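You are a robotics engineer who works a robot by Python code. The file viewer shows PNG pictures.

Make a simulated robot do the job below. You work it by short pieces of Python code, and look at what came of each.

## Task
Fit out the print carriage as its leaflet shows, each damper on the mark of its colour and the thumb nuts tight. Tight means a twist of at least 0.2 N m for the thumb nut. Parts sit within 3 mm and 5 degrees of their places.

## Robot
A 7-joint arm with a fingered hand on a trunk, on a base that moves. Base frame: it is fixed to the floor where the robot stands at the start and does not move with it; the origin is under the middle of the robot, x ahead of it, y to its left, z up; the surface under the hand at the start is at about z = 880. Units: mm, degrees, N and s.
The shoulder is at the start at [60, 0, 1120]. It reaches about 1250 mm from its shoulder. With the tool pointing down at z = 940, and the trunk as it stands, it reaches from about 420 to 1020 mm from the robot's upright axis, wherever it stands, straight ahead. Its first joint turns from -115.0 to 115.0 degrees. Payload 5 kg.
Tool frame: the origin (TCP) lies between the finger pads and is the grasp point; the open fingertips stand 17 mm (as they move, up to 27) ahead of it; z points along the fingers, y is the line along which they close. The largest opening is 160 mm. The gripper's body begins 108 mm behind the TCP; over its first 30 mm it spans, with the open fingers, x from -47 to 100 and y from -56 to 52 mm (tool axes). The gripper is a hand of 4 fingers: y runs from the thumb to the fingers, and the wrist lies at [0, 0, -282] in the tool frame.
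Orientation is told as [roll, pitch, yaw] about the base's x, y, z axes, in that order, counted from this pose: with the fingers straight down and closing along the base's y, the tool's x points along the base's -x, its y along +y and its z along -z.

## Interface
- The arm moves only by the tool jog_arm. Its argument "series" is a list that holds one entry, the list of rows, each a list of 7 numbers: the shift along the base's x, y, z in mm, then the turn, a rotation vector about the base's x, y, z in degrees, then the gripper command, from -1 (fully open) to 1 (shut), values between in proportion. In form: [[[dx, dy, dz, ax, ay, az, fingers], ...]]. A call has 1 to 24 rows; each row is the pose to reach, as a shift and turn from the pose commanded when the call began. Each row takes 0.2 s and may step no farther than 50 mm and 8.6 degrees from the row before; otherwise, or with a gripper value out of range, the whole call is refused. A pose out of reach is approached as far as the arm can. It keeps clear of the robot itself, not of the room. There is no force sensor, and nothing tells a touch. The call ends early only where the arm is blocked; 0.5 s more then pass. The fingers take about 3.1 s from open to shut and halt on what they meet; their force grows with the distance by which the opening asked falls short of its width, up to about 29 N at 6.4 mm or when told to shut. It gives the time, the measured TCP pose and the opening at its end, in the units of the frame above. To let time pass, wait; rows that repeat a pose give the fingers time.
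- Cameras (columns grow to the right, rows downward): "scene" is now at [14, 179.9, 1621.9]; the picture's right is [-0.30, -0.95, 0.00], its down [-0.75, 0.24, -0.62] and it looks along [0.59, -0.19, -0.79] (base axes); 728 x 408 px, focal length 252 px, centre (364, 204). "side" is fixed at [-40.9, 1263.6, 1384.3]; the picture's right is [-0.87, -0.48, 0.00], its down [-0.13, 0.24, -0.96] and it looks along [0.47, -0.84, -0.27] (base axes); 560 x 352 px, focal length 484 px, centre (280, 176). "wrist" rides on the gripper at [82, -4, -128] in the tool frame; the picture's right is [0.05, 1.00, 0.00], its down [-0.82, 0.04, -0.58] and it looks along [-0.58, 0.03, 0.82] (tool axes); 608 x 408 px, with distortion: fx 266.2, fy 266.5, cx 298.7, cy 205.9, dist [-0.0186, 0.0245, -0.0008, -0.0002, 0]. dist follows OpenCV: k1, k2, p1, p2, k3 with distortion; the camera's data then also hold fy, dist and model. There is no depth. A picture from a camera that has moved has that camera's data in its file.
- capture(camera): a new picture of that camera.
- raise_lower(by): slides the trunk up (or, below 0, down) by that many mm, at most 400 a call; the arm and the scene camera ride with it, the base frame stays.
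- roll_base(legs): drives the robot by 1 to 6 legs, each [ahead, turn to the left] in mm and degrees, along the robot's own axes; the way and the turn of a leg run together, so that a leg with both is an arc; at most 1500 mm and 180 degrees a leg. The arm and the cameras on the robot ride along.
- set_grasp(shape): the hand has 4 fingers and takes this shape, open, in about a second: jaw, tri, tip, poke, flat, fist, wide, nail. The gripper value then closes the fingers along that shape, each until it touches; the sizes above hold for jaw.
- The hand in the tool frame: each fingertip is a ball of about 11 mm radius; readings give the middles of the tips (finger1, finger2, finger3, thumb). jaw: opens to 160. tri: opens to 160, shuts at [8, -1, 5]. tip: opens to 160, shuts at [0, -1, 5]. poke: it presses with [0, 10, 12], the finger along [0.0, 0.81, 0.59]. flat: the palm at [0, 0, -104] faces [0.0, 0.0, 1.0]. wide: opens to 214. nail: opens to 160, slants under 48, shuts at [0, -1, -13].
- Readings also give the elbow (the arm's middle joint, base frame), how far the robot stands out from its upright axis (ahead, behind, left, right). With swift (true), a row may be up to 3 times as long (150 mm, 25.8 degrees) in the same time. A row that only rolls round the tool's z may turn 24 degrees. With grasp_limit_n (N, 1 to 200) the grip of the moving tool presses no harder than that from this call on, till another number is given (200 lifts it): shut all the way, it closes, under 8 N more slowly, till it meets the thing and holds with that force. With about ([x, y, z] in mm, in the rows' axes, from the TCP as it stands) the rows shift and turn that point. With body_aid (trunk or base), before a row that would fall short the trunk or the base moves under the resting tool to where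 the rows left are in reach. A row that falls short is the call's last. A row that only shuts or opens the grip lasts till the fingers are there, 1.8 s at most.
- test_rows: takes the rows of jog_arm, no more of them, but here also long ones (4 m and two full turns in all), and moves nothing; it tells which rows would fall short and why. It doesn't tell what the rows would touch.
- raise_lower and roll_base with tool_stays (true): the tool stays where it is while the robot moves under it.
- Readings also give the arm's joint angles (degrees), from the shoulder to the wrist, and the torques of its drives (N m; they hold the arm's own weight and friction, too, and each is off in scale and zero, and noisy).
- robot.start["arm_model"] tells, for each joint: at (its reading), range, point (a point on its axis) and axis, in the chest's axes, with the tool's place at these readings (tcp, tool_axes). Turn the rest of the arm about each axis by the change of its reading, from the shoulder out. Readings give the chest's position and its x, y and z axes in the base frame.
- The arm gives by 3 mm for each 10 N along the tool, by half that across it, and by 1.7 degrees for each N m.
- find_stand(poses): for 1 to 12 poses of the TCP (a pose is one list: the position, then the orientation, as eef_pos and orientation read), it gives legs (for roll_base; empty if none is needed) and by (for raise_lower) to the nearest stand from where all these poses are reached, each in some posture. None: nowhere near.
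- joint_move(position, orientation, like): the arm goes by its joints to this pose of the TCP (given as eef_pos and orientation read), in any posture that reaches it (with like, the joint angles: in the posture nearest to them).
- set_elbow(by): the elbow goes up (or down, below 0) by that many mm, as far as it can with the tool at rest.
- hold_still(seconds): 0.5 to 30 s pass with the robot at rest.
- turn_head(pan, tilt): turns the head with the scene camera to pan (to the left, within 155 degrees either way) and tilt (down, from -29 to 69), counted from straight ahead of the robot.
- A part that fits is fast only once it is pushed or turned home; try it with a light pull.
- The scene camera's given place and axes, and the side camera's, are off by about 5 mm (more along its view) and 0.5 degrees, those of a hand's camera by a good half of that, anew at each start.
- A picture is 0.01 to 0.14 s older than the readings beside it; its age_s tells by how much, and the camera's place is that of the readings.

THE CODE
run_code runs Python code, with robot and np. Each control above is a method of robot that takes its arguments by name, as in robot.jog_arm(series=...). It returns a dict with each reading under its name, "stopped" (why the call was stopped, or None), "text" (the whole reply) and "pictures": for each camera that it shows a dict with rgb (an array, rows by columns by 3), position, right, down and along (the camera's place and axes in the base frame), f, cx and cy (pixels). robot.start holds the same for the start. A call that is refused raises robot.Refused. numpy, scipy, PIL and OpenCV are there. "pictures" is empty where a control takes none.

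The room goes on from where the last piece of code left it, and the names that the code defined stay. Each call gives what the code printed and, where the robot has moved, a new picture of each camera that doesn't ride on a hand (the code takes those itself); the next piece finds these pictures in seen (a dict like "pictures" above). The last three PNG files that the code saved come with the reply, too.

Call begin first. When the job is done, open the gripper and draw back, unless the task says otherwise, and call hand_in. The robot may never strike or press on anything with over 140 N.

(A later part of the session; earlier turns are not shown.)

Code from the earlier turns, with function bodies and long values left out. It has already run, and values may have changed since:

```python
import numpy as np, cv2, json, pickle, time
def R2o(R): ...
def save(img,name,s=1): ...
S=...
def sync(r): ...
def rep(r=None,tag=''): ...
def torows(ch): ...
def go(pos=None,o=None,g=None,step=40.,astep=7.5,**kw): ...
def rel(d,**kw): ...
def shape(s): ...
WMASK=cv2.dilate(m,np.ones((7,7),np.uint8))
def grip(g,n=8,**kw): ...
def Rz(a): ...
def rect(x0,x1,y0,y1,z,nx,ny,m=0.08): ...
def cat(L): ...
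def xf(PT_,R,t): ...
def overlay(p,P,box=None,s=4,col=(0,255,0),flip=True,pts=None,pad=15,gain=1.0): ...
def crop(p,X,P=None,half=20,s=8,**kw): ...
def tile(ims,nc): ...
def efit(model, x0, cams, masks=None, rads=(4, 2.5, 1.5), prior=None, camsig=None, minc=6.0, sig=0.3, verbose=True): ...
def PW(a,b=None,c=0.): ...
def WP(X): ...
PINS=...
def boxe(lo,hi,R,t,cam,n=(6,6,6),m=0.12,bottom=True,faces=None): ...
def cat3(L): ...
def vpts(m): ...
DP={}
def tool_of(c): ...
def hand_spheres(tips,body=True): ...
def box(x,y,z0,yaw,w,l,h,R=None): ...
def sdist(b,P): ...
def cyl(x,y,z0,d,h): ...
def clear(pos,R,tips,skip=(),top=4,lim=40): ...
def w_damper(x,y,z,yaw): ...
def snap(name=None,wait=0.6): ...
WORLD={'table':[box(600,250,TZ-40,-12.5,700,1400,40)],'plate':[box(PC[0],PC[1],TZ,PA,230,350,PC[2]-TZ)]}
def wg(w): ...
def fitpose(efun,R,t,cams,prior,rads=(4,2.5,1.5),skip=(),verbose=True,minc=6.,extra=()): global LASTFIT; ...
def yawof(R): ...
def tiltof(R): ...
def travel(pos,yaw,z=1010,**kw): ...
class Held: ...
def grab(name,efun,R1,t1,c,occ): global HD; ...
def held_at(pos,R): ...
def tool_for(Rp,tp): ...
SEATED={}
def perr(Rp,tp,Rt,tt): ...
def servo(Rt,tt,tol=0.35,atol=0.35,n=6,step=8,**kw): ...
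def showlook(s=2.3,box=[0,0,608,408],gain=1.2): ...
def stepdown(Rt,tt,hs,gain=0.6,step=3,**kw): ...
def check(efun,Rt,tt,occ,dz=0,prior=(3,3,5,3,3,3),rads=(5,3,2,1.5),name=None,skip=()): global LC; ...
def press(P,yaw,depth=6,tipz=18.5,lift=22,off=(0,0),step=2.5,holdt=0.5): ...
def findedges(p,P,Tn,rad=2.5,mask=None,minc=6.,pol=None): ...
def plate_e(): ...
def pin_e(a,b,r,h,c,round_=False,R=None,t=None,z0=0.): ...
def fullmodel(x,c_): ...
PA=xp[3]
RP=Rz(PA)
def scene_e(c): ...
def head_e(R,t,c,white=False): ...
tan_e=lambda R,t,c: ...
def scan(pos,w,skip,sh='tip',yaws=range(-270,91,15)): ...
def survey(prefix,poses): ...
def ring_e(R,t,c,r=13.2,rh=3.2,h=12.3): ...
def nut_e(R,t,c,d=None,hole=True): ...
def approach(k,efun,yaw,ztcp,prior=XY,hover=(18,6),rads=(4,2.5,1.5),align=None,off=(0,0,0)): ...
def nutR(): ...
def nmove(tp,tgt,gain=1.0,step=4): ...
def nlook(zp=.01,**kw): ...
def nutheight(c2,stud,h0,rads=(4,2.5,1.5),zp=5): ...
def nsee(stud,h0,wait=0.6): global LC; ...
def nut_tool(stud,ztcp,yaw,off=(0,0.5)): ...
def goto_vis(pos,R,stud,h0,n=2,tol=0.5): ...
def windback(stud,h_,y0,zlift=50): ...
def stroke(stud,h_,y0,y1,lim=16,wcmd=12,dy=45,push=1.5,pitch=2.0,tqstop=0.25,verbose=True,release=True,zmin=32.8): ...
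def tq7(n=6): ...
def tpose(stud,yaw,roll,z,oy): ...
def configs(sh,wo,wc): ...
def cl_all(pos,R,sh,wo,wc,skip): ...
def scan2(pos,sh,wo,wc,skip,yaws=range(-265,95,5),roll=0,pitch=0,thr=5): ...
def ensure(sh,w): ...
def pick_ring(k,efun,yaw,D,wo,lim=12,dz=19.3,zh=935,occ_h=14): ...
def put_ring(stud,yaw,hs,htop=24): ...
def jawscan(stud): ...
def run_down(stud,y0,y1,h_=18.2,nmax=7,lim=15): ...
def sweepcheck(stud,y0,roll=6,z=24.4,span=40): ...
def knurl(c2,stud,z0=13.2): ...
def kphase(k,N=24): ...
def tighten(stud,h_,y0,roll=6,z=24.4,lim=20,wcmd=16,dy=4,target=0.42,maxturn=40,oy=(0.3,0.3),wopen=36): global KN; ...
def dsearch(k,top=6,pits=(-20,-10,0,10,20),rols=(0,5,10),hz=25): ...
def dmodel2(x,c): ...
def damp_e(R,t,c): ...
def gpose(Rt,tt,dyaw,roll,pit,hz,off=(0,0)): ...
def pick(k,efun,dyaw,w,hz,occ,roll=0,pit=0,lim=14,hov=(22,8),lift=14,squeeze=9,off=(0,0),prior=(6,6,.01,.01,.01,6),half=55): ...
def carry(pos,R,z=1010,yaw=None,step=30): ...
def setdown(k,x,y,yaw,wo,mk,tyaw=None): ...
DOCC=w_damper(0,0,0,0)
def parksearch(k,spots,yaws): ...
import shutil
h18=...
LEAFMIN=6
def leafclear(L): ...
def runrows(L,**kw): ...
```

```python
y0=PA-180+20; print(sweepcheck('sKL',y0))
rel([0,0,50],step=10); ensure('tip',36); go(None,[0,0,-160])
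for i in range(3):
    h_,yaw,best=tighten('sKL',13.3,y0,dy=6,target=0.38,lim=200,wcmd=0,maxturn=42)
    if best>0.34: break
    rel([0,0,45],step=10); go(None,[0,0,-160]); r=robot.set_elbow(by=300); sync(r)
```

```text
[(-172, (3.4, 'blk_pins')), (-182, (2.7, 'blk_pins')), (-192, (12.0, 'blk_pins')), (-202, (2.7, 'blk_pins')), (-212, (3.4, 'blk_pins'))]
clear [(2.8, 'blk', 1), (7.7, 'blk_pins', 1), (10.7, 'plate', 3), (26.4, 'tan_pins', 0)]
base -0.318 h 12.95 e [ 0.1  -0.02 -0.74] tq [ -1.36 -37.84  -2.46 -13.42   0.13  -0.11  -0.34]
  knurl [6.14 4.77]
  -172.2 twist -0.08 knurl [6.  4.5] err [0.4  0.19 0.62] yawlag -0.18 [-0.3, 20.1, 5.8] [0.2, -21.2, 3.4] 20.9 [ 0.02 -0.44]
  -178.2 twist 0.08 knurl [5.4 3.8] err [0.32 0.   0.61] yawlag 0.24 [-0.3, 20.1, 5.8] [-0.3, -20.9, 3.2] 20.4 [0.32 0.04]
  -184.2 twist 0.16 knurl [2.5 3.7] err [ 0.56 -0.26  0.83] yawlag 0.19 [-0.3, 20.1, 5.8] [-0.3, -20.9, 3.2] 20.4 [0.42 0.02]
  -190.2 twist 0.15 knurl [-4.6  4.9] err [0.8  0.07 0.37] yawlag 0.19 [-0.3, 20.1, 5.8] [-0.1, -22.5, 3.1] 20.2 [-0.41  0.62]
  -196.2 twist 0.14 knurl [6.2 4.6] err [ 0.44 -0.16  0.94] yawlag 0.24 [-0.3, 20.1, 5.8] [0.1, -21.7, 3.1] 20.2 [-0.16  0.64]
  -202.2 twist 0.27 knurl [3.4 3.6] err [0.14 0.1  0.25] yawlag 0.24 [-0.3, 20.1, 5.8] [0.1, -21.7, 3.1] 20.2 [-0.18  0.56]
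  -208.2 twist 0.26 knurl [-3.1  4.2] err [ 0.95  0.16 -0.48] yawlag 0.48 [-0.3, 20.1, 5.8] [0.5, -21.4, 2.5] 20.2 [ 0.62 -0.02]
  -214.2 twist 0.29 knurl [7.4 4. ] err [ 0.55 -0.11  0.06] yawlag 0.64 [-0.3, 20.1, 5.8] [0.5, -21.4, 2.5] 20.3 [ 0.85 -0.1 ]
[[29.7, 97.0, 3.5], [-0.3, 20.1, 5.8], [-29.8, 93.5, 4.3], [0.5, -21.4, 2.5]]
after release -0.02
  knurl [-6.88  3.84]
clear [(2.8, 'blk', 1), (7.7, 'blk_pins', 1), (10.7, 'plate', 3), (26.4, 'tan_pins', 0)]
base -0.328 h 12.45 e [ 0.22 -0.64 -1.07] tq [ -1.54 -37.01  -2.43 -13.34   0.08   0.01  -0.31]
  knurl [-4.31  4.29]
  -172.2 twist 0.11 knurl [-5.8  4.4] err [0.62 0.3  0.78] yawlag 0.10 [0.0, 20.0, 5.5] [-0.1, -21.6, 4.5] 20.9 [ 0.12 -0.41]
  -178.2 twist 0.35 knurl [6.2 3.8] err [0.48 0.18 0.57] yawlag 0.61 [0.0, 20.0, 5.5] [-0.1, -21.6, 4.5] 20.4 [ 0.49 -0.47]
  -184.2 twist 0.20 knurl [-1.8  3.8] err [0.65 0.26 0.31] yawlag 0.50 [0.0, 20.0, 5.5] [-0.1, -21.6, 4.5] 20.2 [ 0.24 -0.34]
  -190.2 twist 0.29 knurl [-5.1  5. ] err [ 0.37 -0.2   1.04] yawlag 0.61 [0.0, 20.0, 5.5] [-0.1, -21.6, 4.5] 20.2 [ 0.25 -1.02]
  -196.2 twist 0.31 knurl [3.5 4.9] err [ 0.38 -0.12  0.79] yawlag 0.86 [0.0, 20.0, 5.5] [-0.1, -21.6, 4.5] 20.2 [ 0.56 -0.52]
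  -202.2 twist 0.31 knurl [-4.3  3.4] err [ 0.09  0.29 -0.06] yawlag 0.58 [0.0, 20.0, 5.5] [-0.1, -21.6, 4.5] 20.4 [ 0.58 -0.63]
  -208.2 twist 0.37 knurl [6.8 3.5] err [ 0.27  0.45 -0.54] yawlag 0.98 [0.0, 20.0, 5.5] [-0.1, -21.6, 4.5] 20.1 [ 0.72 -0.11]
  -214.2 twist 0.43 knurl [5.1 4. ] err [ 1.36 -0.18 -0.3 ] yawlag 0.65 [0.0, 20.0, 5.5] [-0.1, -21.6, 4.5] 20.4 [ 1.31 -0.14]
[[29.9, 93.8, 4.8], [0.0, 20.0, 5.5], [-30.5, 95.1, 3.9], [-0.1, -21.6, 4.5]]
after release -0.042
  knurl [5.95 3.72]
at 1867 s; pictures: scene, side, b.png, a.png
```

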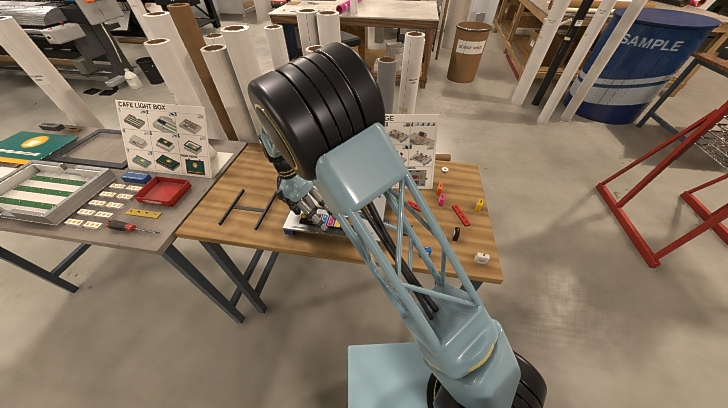

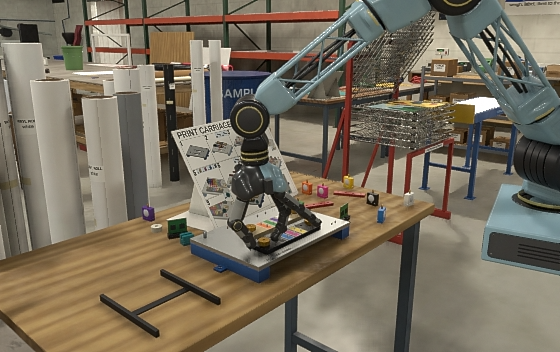

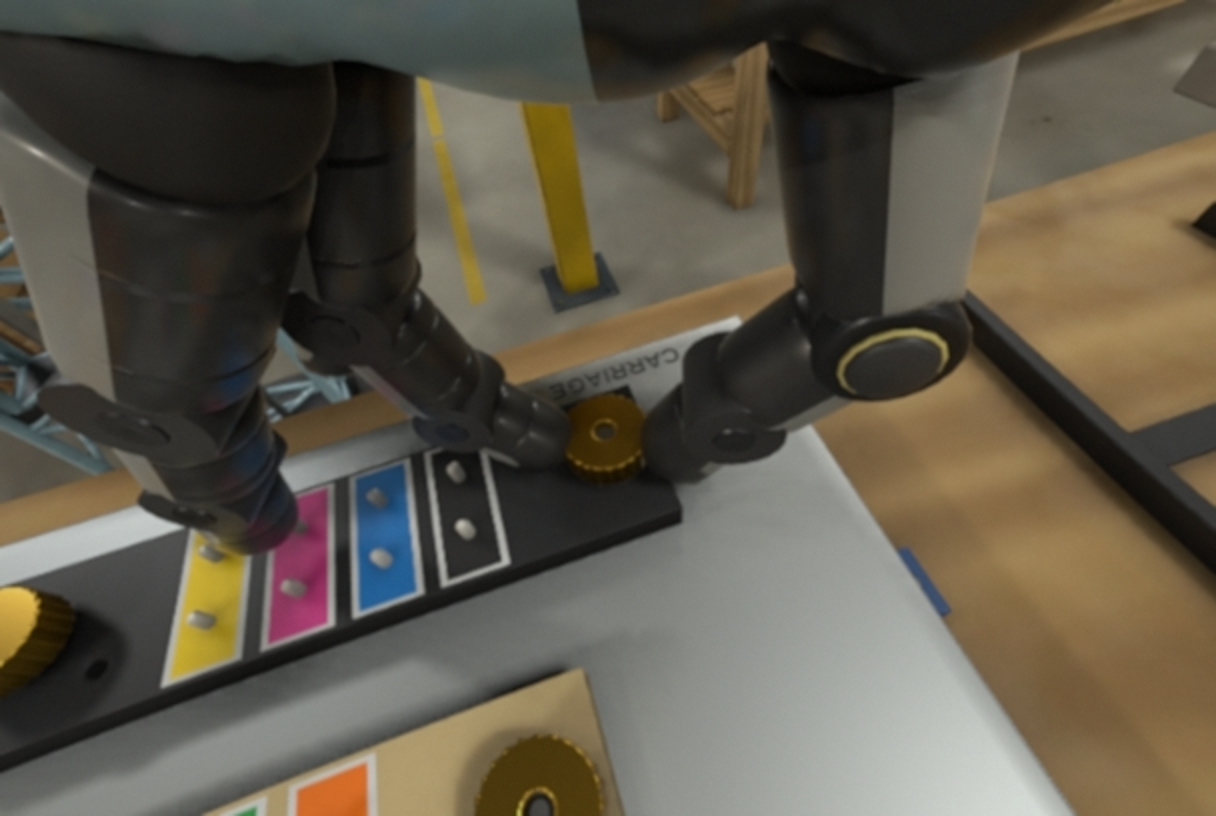

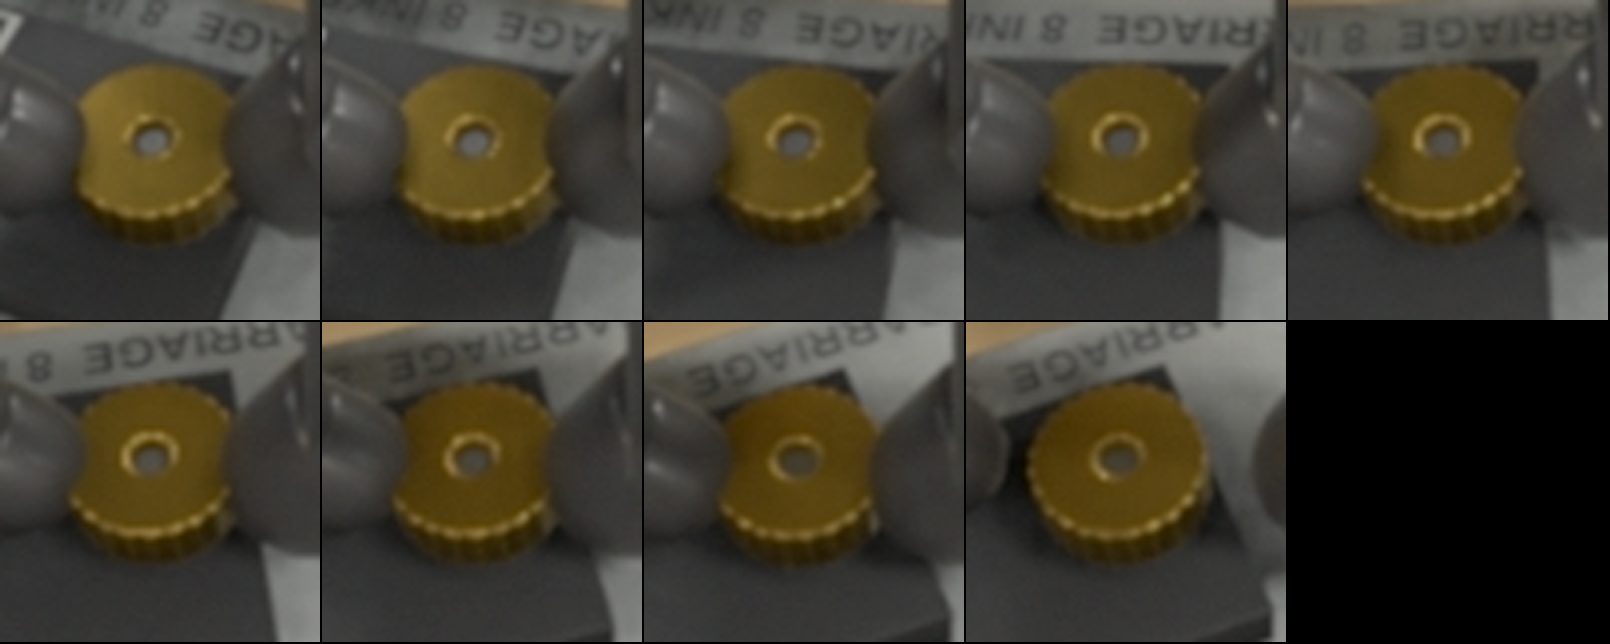

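```python
WORLD['nut_sKL']=[cyl(*PW(-65,105,12.5),26,14)]
for s_ in ('sKR','sTR'):
    rel([0,0,50],step=10); travel(PW(*PINS[s_][:2],85),PA+15,z=1004); r=robot.set_elbow(by=300); sync(r)
    h_,yaw,best=tighten(s_,13.0,PA+15,dy=3,target=0.375,lim=200,wcmd=0,maxturn=33)
```

```text
clear [(2.8, 'blk', 1), (7.1, 'blk_pins', 1), (10.7, 'plate', 3), (33.0, 'nut_sKL', 2)]
base -0.328 h 12.89 e [-0.36  0.72 -0.19] tq [ -1.27 -28.88   1.46 -11.94   0.61  -0.25  -0.31]
  knurl [-2.1   4.57]
  2.8 twist 0.17 knurl [-2.6  4.7] err [ 0.68 -0.58  0.77] yawlag 0.14 [0.3, 20.4, 6.3] [0.2, -21.3, 4.4] 21.6 [ 0.42 -0.35]
  -0.2 twist 0.19 knurl [-3.7  4.4] err [ 0.32 -0.77  0.67] yawlag 0.45 [0.3, 20.4, 6.3] [0.2, -21.3, 4.4] 21.9 [ 0.02 -0.95]
  -3.2 twist 0.20 knurl [-2.9  5.1] err [ 0.11 -0.67  0.63] yawlag 0.50 [0.3, 20.4, 6.3] [0.2, -21.3, 4.4] 21.9 [ 0.33 -0.96]
  -6.2 twist 0.14 knurl [-3.1  4.7] err [-0.53 -0.68  0.62] yawlag 0.19 [0.3, 20.4, 6.3] [0.2, -21.3, 4.4] 21.9 [ 0.29 -0.44]
  -9.2 twist -0.01 knurl [-3.3  4.5] err [-1.83 -0.46  0.31] yawlag -0.10 [0.1, 20.6, 5.4] [0.2, -21.3, 4.4] 21.3 [0.84 0.28]
  -12.2 twist 0.05 knurl [-4.   5.1] err [-1.97 -0.58  0.34] yawlag -0.03 [0.1, 20.6, 5.4] [0.2, -21.3, 4.4] 20.7 [0.79 0.44]
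  -15.2 twist 0.06 knurl [-4.5  5.9] err [-1.83 -0.54  0.35] yawlag 0.28 [0.1, 20.6, 5.4] [0.2, -21.3, 4.4] 20.8 [0.88 0.91]
  -18.2 twist 0.00 knurl [-4.6  4.7] err [-1.09 -0.27  0.33] yawlag 0.08 [0.1, 20.6, 5.4] [0.2, -21.3, 4.4] 20.4 [0.8  0.29]
  -21.2 twist 0.09 knurl [-3.9  5.6] err [-0.68 -0.35  0.35] yawlag 0.11 [0.1, 20.6, 5.4] [0.0, -20.3, 3.5] 20.3 [0.67 0.18]
  -24.2 twist 0.18 knurl [-4.6  5.9] err [-0.81 -0.41  0.21] yawlag 0.30 [0.1, 20.6, 5.4] [0.0, -20.3, 3.5] 20.3 [ 0.35 -0.38]
  -27.2 twist 0.22 knurl [-4.5  5.7] err [-1.11 -0.1   0.12] yawlag 0.33 [0.1, 20.6, 5.4] [0.0, -20.3, 3.5] 20.2 [ 0.84 -0.55]
  -30.2 twist 0.27 knurl [-4.8  5.6] err [-0.43 -0.27  0.14] yawlag 0.55 [0.1, 20.6, 5.4] [0.0, -20.3, 3.5] 20.2 [ 0.96 -0.08]
[[29.6, 94.0, 4.9], [0.1, 20.6, 5.4], [-29.8, 94.3, 4.5], [0.0, -20.3, 3.5]]
after release -0.042
  knurl [-4.36  5.33]
clear [(2.8, 'tan', 1), (7.1, 'tan_pins', 1), (10.7, 'plate', 3), (27.1, 'blk_pins', 0)]
base -0.347 h 13.66 e [ 0.23  0.08 -0.25] tq [ -1.01 -32.72   1.9  -12.59   0.62  -0.21  -0.34]
  knurl [3.8  0.57]
  2.8 twist 0.00 knurl [0.9 0.6] err [-0.65 -0.81  0.82] yawlag -0.05 [-0.1, 20.8, 4.3] [-0.2, -21.9, 4.3] 23.0 [ 1.08 -0.63]
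  -0.2 twist 0.04 knurl [2.2 0.4] err [-0.84 -0.8  -0.12] yawlag -0.14 [-0.1, 22.1, 6.4] [0.1, -23.0, 4.2] 22.2 [ 0.89 -0.47]
  -3.2 twist 0.03 knurl [1.5 0.6] err [-0.91 -0.84  0.28] yawlag -0.19 [0.2, 21.2, 5.4] [-0.1, -21.7, 4.1] 21.9 [ 1.03 -0.14]
  -6.2 twist 0.03 knurl [1.8 0.6] err [-1.1  -0.78  0.32] yawlag 0.05 [0.2, 21.2, 5.4] [-0.1, -21.7, 4.1] 21.8 [ 1.32 -0.36]
  -9.2 twist 0.05 knurl [1.6 0.7] err [-1.22 -0.74  0.47] yawlag 0.01 [-0.2, 21.2, 5.3] [-0.1, -21.7, 4.1] 21.8 [ 1.03 -0.32]
  -12.2 twist 0.06 knurl [0.9 0.9] err [-0.56 -0.58  0.32] yawlag 0.19 [0.4, 19.8, 4.5] [-0.1, -21.1, 2.5] 21.8 [ 1.26 -0.73]
  -15.2 twist 0.15 knurl [-0.   0.8] err [-0.49 -0.22 -0.05] yawlag 0.12 [0.4, 19.8, 4.5] [-0.1, -21.1, 2.5] 21.7 [ 1.63 -0.71]
  -18.2 twist 0.15 knurl [1.6 0.6] err [-0.87 -0.42  0.06] yawlag 0.33 [0.4, 19.8, 4.5] [-0.1, -21.1, 2.5] 21.6 [ 1.   -0.91]
  -21.2 twist 0.22 knurl [0.9 0.7] err [-0.44 -0.29 -0.44] yawlag 0.17 [0.4, 19.8, 4.5] [-0.1, -21.1, 2.5] 21.2 [ 1.32 -0.82]
  -24.2 twist 0.25 knurl [1.1 0.5] err [-0.57 -0.36 -0.23] yawlag 0.40 [0.4, 19.8, 4.5] [-0.1, -21.1, 2.5] 21.2 [ 0.93 -0.66]
  -27.2 twist 0.33 knurl [0.2 0.6] err [-0.96 -0.21 -0.38] yawlag 0.72 [0.4, 19.8, 4.5] [-0.1, -21.1, 2.5] 21.4 [ 1.01 -0.58]
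  -30.2 twist 0.44 knurl [-0.6  0.8] err [-0.56 -0.35 -0.51] yawlag 0.68 [0.4, 19.8, 4.5] [-0.1, -21.1, 2.5] 21.4 [ 1.17 -0.59]
[[30.0, 94.6, 4.2], [0.4, 19.8, 4.5], [-29.7, 95.5, 4.1], [-0.1, -21.1, 2.5]]
after release 0.017
  knurl [1.07 0.33]
at 2011 s; pictures: scene, side, b.png, a.png
```

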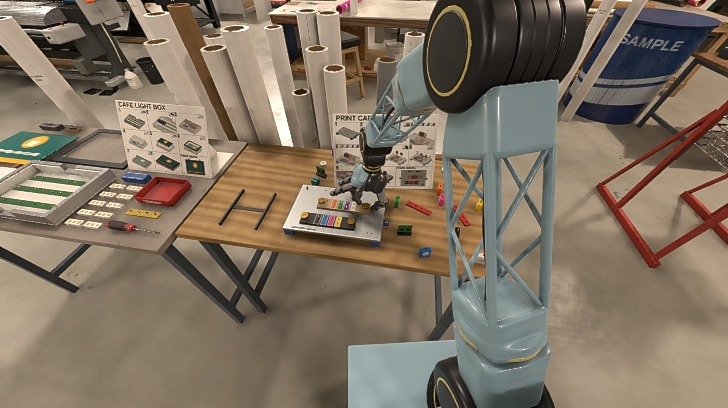

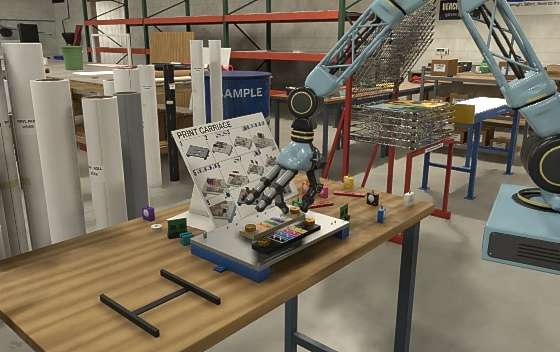

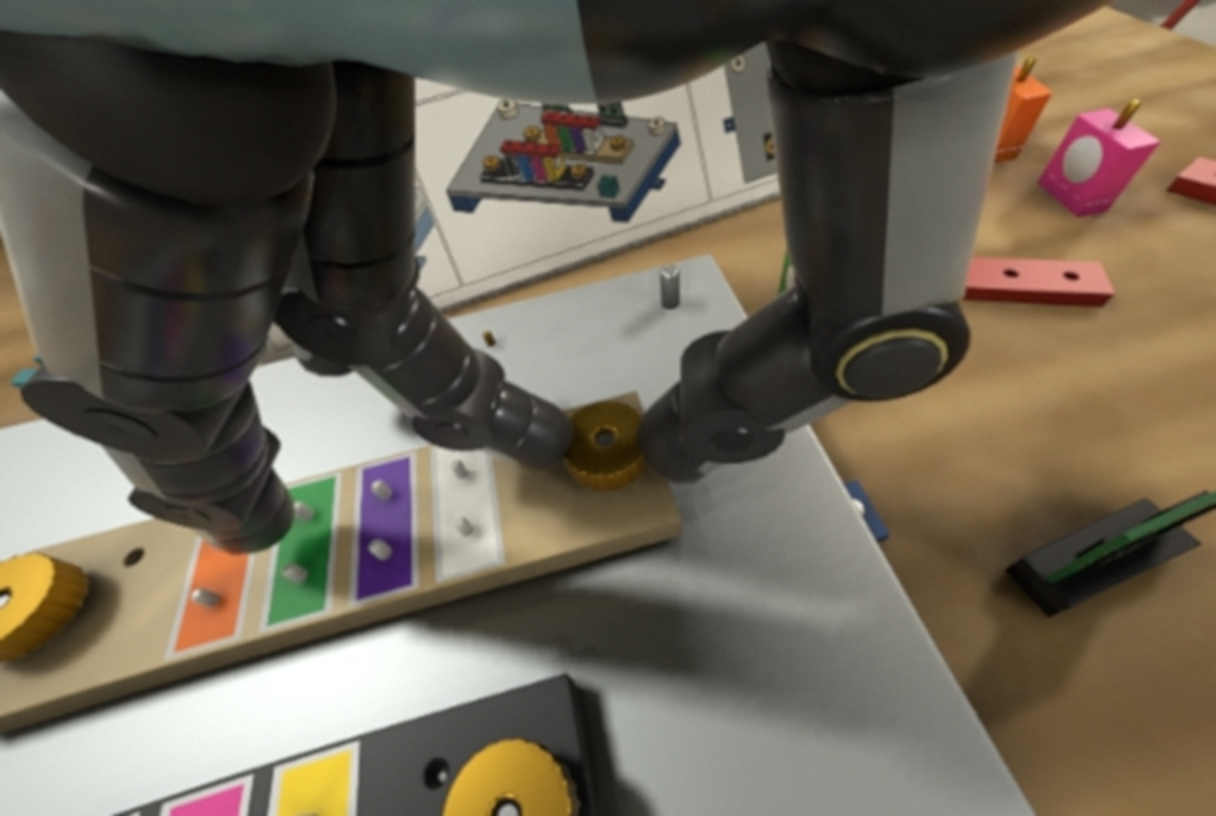

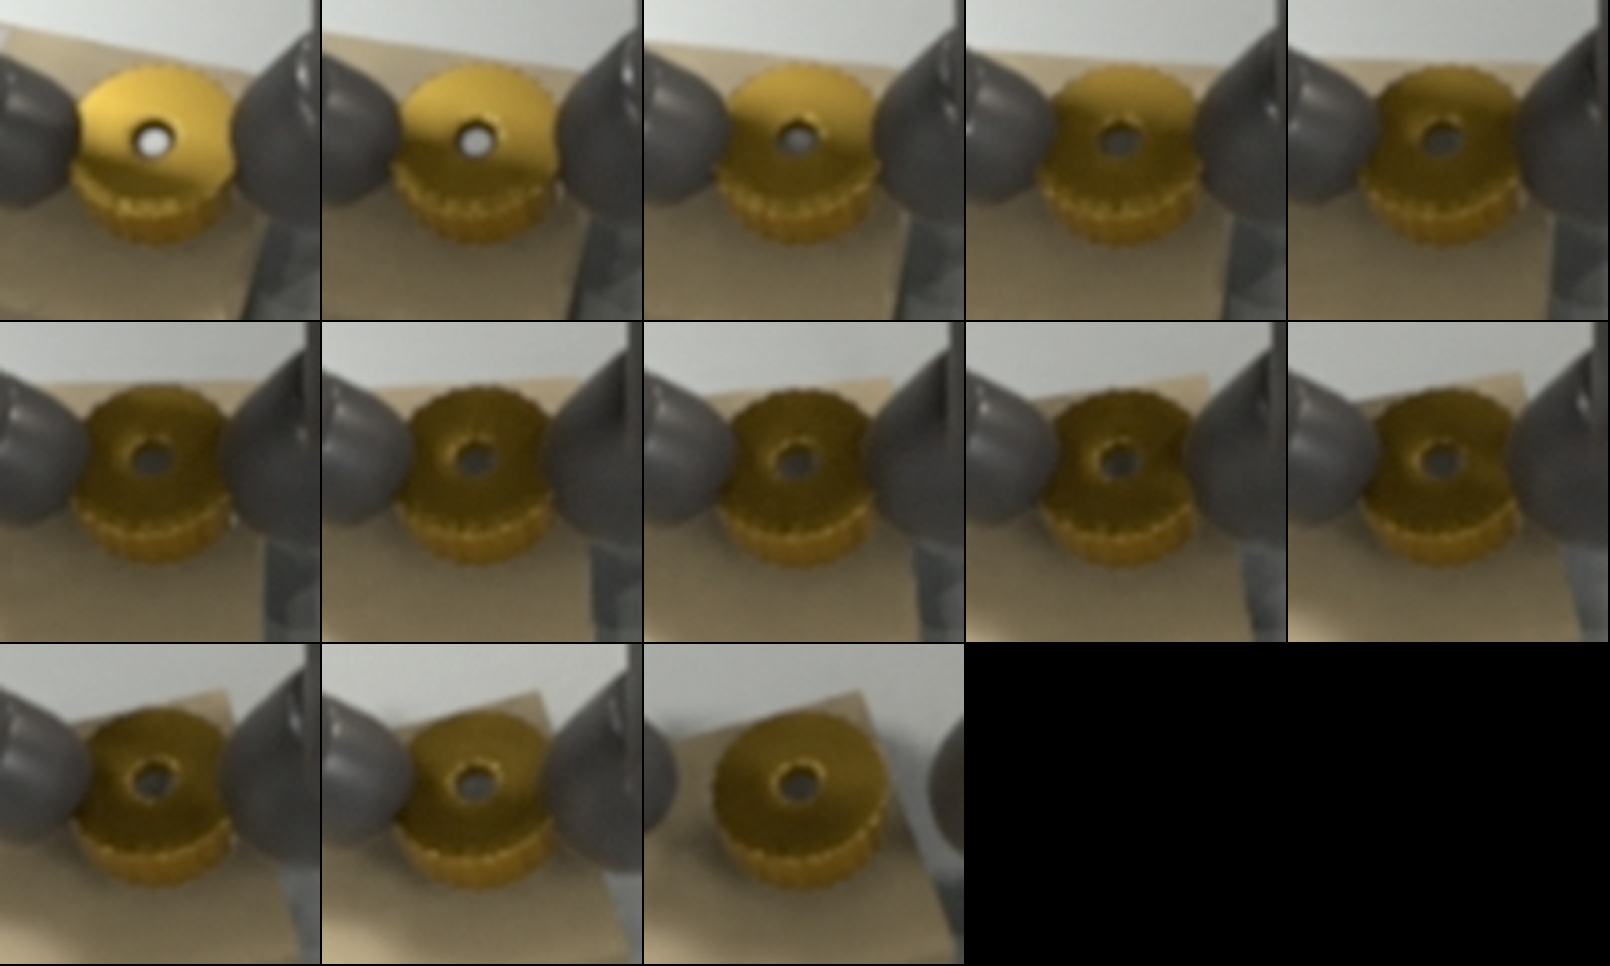

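```python
print(sweepcheck('sKR',-20,span=30))
rel([0,0,50],step=10); travel(PW(*PINS['sKR'][:2],85),-20,z=1004)
h_,yaw,best=tighten('sKR',13.0,-20,dy=3,target=0.39,lim=200,wcmd=0,maxturn=27)
rel([0,0,60],step=10); shape('wide')
SV=survey('S2_',[(PW(-30,0,85),[0,10,-12]),(PW(-20,-20,80),[0,0,-102]),(PW(-40,0,90),[0,0,-192]),(PW(-20,0,80),[0,0,-40]),(PW(-20,0,80),[0,0,77])])
HEADS={}
for k,ef,T_ in (('tan',tan_e,PW(17,-20,0)),('blk',head_e,PW(-65,20,0))):
    Rp,tp=fitpose(ef,RP,T_,SV,(3,3,5,.01,.01,3),skip=[k],verbose=False); print(k,*perr(Rp,tp,RP,T_)); HEADS[k]=(Rp,tp)
for s_ in ('sTL','sTR','sKL','sKR'):
    T_=PW(*PINS[s_][:2],13); R1,t1=fitpose(nut_e,np.eye(3),T_,SV,(2,2,3,.01,.01,.01),skip=['nut_'+s_,'pin_'+s_],verbose=False); print(s_,WP(t1))
save(SV[0]['rgb'][::-1,::-1],'a.png',2.3)
```

```text
[(-20, (3.7, 'blk_pins')), (-30, (4.3, 'blk_pins')), (-40, (3.2, 'blk_pins')), (-50, (3.9, 'tan_pins'))]
clear [(2.8, 'blk', 1), (7.2, 'blk_pins', 1), (10.7, 'plate', 3), (27.2, 'pin_s1', 3)]
base -0.342 h 13.67 e [-0.78 -0.22 -0.15] tq [ -1.44 -28.51   0.8  -11.97   0.56  -0.4   -0.35]
  knurl [-4.12  5.13]
  -20 twist -0.02 knurl [-4.6  5.4] err [ 0.44 -0.15  0.61] yawlag -0.32 [0.6, 20.5, 5.5] [-0.6, -20.5, 3.4] 21.5 [ 0.57 -1.15]
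  -23 twist 0.13 knurl [-3.7  5.5] err [ 0.28 -0.19  0.65] yawlag 0.14 [0.6, 20.5, 5.5] [-0.6, -20.5, 3.4] 21.5 [ 0.39 -1.24]
  -26 twist 0.19 knurl [-4.3  5.6] err [ 0.02 -0.26  0.67] yawlag 0.33 [0.6, 20.5, 5.5] [-0.6, -20.5, 3.4] 21.5 [ 0.56 -1.28]
  -29 twist 0.25 knurl [-4.3  6.1] err [-0.14 -0.09  0.48] yawlag 0.47 [0.6, 20.5, 5.5] [-0.6, -20.5, 3.4] 21.1 [ 0.87 -1.  ]
  -32 twist 0.30 knurl [-5.4  5.5] err [-0.42 -0.15  0.57] yawlag 0.38 [0.6, 20.5, 5.5] [-0.4, -21.1, 3.6] 21.1 [ 1.08 -0.82]
  -35 twist 0.39 knurl [-5.5  5.3] err [-0.49  0.06  0.2 ] yawlag 0.54 [0.6, 20.5, 5.5] [0.0, -21.4, 2.9] 21.1 [ 1.22 -1.08]
  -38 twist 0.40 knurl [6.9 4.8] err [-0.51 -0.    0.63] yawlag 0.48 [0.6, 20.5, 5.5] [0.0, -21.4, 2.9] 21.1 [ 1.47 -1.3 ]
[[29.5, 94.0, 4.9], [0.6, 20.5, 5.5], [-30.0, 94.5, 4.6], [0.0, -21.4, 2.9]]
after release 0.016
  knurl [-6.51  5.05]
tan [-0.43 -0.7   0.53] [ 0.    0.   -0.03]
blk [ 0.49 -0.3   0.88] [ 0.   -0.    0.01]
sTL [16.98 64.95 14.18]
sTR [  16.82 -104.79   14.34]
sKL [-65.27 105.34  13.3 ]
sKR [-65.07 -64.93  14.21]
at 2082 s; pictures: scene, side, b.png, a.png
```

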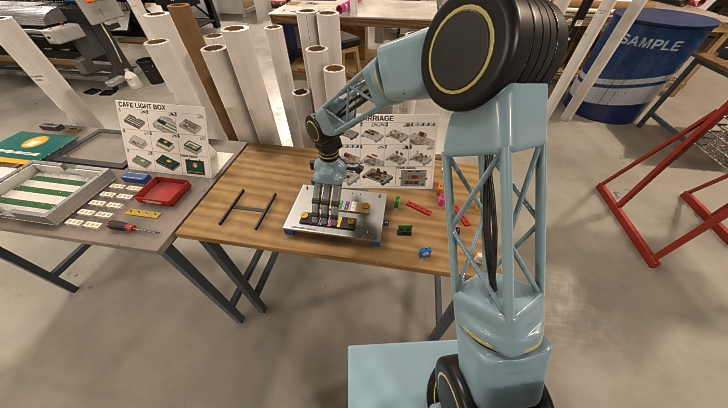

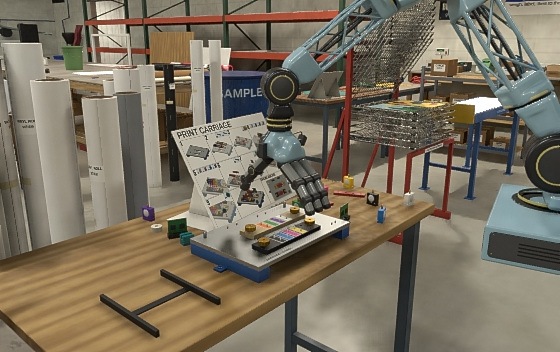

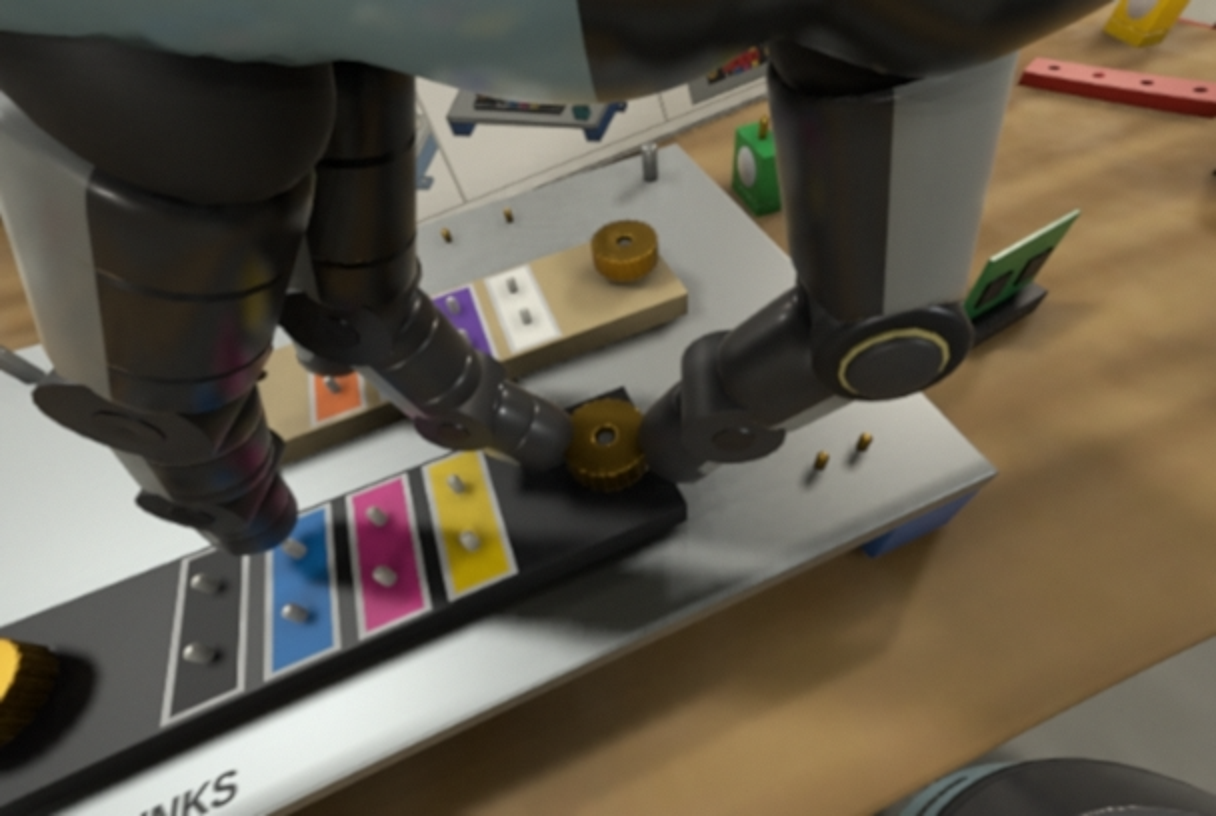

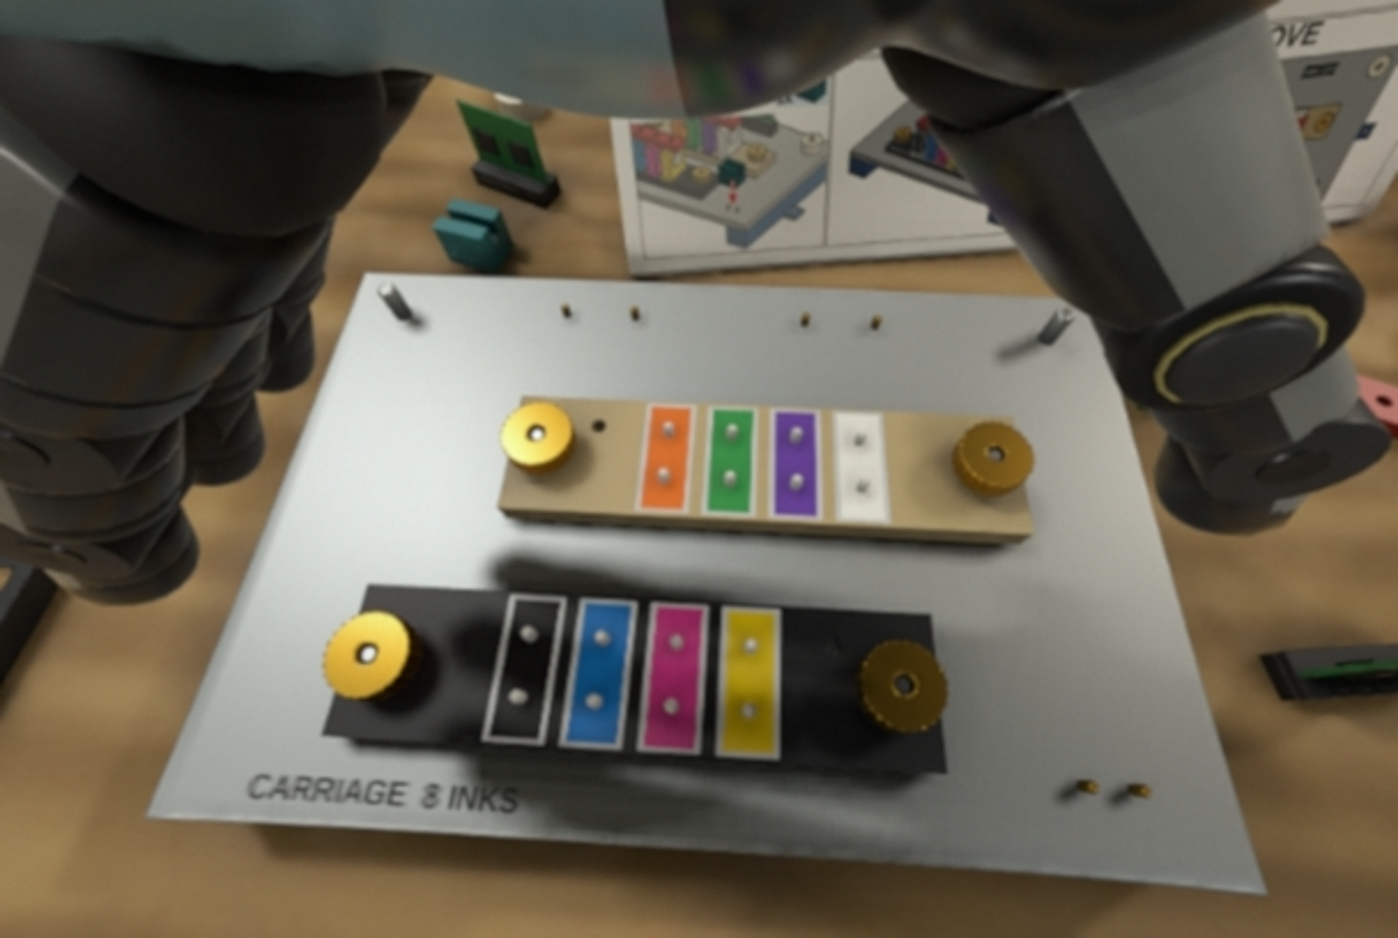

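```python
def headfull(x,c,k):
    a,b={'tan':(17,-20),'blk':(-65,20)}[k]; R=Rz(PA+x[3]); t=PW(a+x[0],b+x[1],x[2])
    L=[pin_e(dx*x[4],dy,x[5],x[6],c,True,R,t,0) for dx in (-1,1) for dy in (-37.5,-12.5,12.5,37.5)]
    for y in (-37.5,-12.5,12.5,37.5):
        if k=='tan' and y<-30: continue
        L.append(xf(cat(rect(-x[7],x[7],y-x[8],y+x[8],x[9],7,3,0.12)),R,t))
    return cat3(L)
HF={}
for k in ('tan','blk'):
    x,_,sd,E=efit(lambda x,c_: headfull(x,c_,k),[0,0,12.3,0,10,2,7,22,8,0.1],SV,[WMASK]*5,rads=(2,1.5),prior=[3,3,3,2,1,1,2,1,1,.1]); print(k,x,sd); HF[k]=x
    x2,_,sd,E=efit(lambda x,c_: boxe([-x[4],-x[5],0],[x[4],x[5],x[2]],Rz(PA+x[3]),PW({'tan':17,'blk':-65}[k]+x[0],{'tan':-20,'blk':20}[k]+x[1],0),c_,(8,30,2),bottom=False),[0,0,12.3,0,25,100],SV,[WMASK]*5,rads=(2,1.5)); print(' outline',x2,sd)
save(tile([overlay(c_,vpts(headfull(HF[k],c_,k)),s=4,pad=8) for c_ in SV[:1] for k in HF],1),'a.png')
```

```text
fit n [162, 155, 115, 160, 140] med [0.18, 0.2, 0.27, 0.16, 0.16]
tan [-0.58 -0.64 12.67  0.04 10.02  1.7   6.98 22.03  8.09  0.1 ] [0.02 0.02 0.12 0.04 0.02 0.02 0.15 0.03 0.02 0.1 ]
fit n [72, 37, 67, 77, 62] med [0.18, 0.5, 0.29, 0.2, 0.22]
 outline [-0.61 -0.58 12.69 -0.09 24.69 99.94] [0.03 0.06 0.08 0.03 0.03 0.07]
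fit n [113, 142, 171, 122, 177] med [0.15, 0.26, 0.18, 0.16, 0.18]
blk [ 0.53 -0.24 12.89 -0.06 10.06  1.65  6.93 21.94  8.09  0.1 ] [0.02 0.01 0.12 0.04 0.02 0.02 0.15 0.03 0.02 0.1 ]
fit n [50, 30, 71, 39, 44] med [0.42, 0.77, 0.25, 0.28, 0.28]
 outline [-0.19 -0.25 12.75 -0.05 24.33 99.98] [0.04 0.06 0.1  0.04 0.04 0.07]
at 2082 s; pictures: a.png
```

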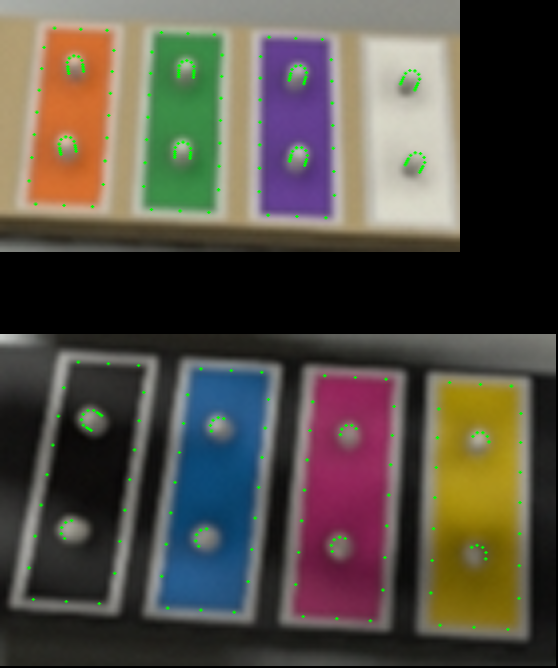

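```python
def marks_e(k):
    def f(R,t,c):
        L=[]
        for y in (-37.5,-12.5,12.5,37.5):
            if k=='tan' and y<-30: continue
            L.append(xf(cat(rect(-22,22,y-8.08,y+8.08,0.1,7,3,0.12)),R,t))
        return cat3(L)
    return f
HB_={'tan':(17,-20),'blk':(-65,20)}; HT={}
for k,x in HF.items():
    HT[k]=(Rz(PA+x[3]),PW(HB_[k][0]+x[0],HB_[k][1]+x[1],x[2])); SEATED[k]=(marks_e(k),)+HT[k]
SLOT={'orange':('tan',37.5),'green':('tan',12.5),'purple':('tan',-12.5),'white':('tan',-37.5),'black':('blk',37.5),'blue':('blk',12.5),'pink':('blk',-12.5),'yellow':('blk',-37.5)}
def slot(k): h_,y=SLOT[k]; R,t=HT[h_]; return R,t+R@[0,y,0]
def goto_part(k,dyaw,hz,roll=0,pit=0,up=45,yaw=None,off=(0,0)):
    b=WORLD[k][0]; pos,R=gpose(b['R'],b['t'],dyaw,roll,pit,hz,off); y=(yawof(b['R'])+dyaw+265)%360-265 if yaw is None else yaw
    carry(pos+[0,0,up],R,z=max(1015,S.pos[2]),yaw=y); rep()
rel([0,0,25]); ensure('tip',48)
goto_part('white',90,24)
R1,t1=pick('white',damp_e,90,36,24,DOCC,lim=16)
```

```text
t 2098.4 pos [301.3, -206.4, 955.1] ori [0.3, -0.3, 161.8] w 47.7 stop None q [3.4, 13.2, -27.2, 135.0, 10.3, 33.9, 69.6]
 at [ 297.77 -206.02  880.7 ] 72.8 n 68
 at [ 298.62 -205.64  880.7 ] 72.6 n 67
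 at [ 298.47 -206.99  880.7 ] 72.7 n 68
 grip pose err [-0.01 -0.05  0.63]
grip 31.6 [[30.4, 106.8, -1.3], [-0.5, 25.4, 5.9], [-30.0, 100.5, 3.1], [0.4, -29.5, 4.1]]
in hand [-0.33 -0.64 28.28] tilt [ 0.26 -0.11] yaw 72.1
lifted  [-0.26 -0.63 28.23] tilt [ 0.3  -0.06] yaw 72.1 31.6
at 2108 s; pictures: scene, side, b.png
```

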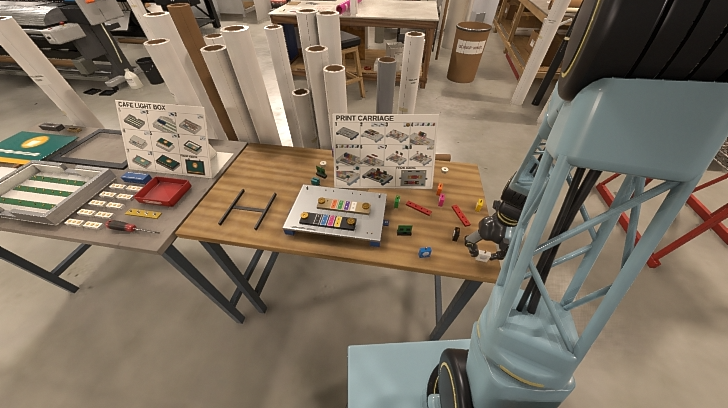

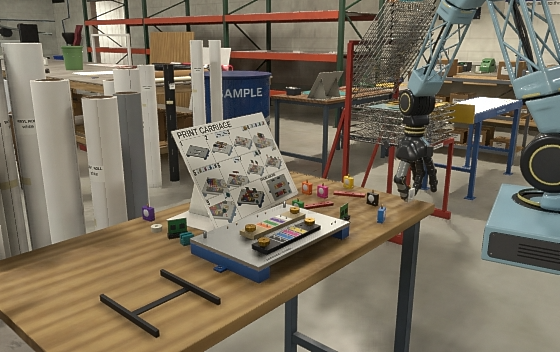

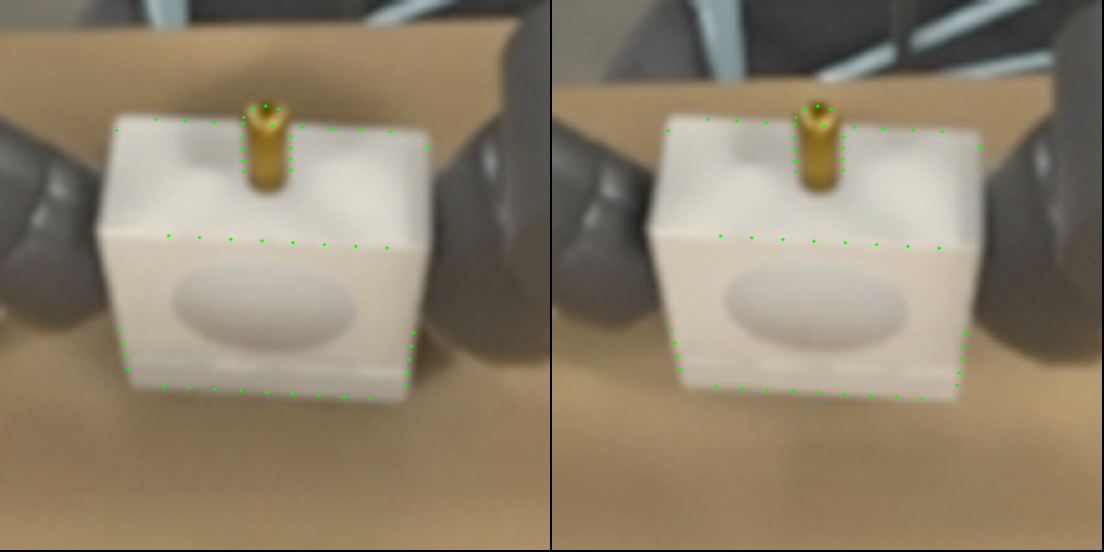

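```python
TZ=879.6
for k in list(WORLD):
    if k in DP: b=WORLD[k][0]; WORLD[k]=[box(*b['t'][:2],TZ,b['yaw'],36,17,38),cyl(*b['t'][:2],TZ+38,5.4,11)]
for k in ('r1','r2'): b=WORLD[k][0]; WORLD[k]=[box(*b['t'][:2],TZ,b['yaw'],22,104,9)]
for k in ('w1','w2'): WORLD[k]=[cyl(*WORLD[k][0]['t'][:2],TZ,30,14)]
def w_damper(x,y,z,yaw): return [box(x,y,z,yaw,36,17,38),cyl(x,y,z+38,5.4,11)]
def w_board(x,y,z,yaw): return [box(x,y,z,yaw,18,52,13),box(x,y,z,yaw,5,49,49)]
for k in ('bd1','bd2'): b=WORLD[k][0]; WORLD[k]=w_board(*b['t'][:2],TZ,b['yaw'])
b=WORLD['sens'][0]; WORLD['sens']=[box(*b['t'][:2],TZ,b['yaw'],24,30,26)]
WORLD['table']=[box(600,250,TZ-40,-12.5,700,1400,40)]
for s_ in ('sTL','sTR','sKL','sKR'): WORLD['nut_'+s_]=[cyl(*PW(*PINS[s_][:2],12.8),26,15)]
def damp_e(R,t,c):
    return cat3([boxe([-17.8,-7.85,0.3],[17.8,7.85,37.85],R,t,c,(9,5,9)),pin_e(0,0,2.6,10.8,c,False,R,t,37.85)])
HD.e=damp_e; HD.t=HD.t+[0,0,0.95]; DOCC=w_damper(0,0,0,0); HD.occ=DOCC
c=snap(); R1,t1=fitpose(damp_e,*held_at(*tool_of(c)),[c],[2,2,2,3,3,3],skip=[]); grab('white',damp_e,R1,t1,c,DOCC); print(HD.t,tiltof(R1))
def to_slot(Rt,tt,tyaw,h0=22,z=1015):
    best=min((Rt,Rt@Rz(180)),key=lambda Rq: abs((R2o(tool_for(Rq,tt)[1])[2]-tyaw+180)%360-180))
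    pos,R=tool_for(best,tt); print('seat clearance',clear(pos,R,S.last['fingertips']))
    carry(pos+[0,0,h0],R,z=z,yaw=tyaw); return best
Rs,ts=slot('white'); Rs=to_slot(Rs,ts,-102)
DPRI=(1.5,1.5,.5,1.5,1.5,1.5)
Rp,tp,c2=servo(Rs,ts+[0,0,11],tol=0.6,atol=0.8,n=3,prior=DPRI,verbose=True)
save(showlook(),'a.png'); save(crop(c2,tp+[0,0,15],LASTFIT[0][1],60,7,gain=1.2),'b.png')
```

```text
fit n [50] med [0.15]
  d [-0.24  0.03  0.21  0.13  0.66  0.08] sd [0.21 0.11 0.42 0.2  0.24 0.36]
[-0.5  -0.59 28.96] [0.42 0.6 ]
seat clearance [(10.0, 'tan_pins', 1), (12.3, 'tan', 1), (24.8, 'plate', 1), (25.7, 'blk', 3)]
fit n [201] med [0.14]
fit n [47] med [0.13]
  d [ 0.06  0.17 -0.14  0.51  0.09  0.  ] sd [0.14 0.2  0.35 0.26 0.21 0.39]
 servo err [-1.39  0.59 10.75] [ 0.3   0.35 -0.24] inhand [-0.32 -0.57 29.1 ]
fit n [199] med [0.17]
fit n [44] med [0.17]
  d [ 0.47 -0.48 -0.16 -0.59 -0.64  0.44] sd [0.21 0.28 0.38 0.34 0.29 0.46]
 servo err [ 0.85  0.18 -0.21] [-0.13 -0.42  0.22] inhand [-0.69 -0.01 29.26]
fit n [200] med [0.16]
fit n [46] med [0.17]
  d [-0.24 -0.24 -0.34 -0.01  0.27 -0.1 ] sd [0.15 0.24 0.36 0.29 0.23 0.43]
 servo err [-0.25 -0.13 -0.73] [-0.21 -0.13  0.11] inhand [-0.98 -0.2  29.6 ]
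at 2118 s; pictures: scene, side, a.png, b.png
```

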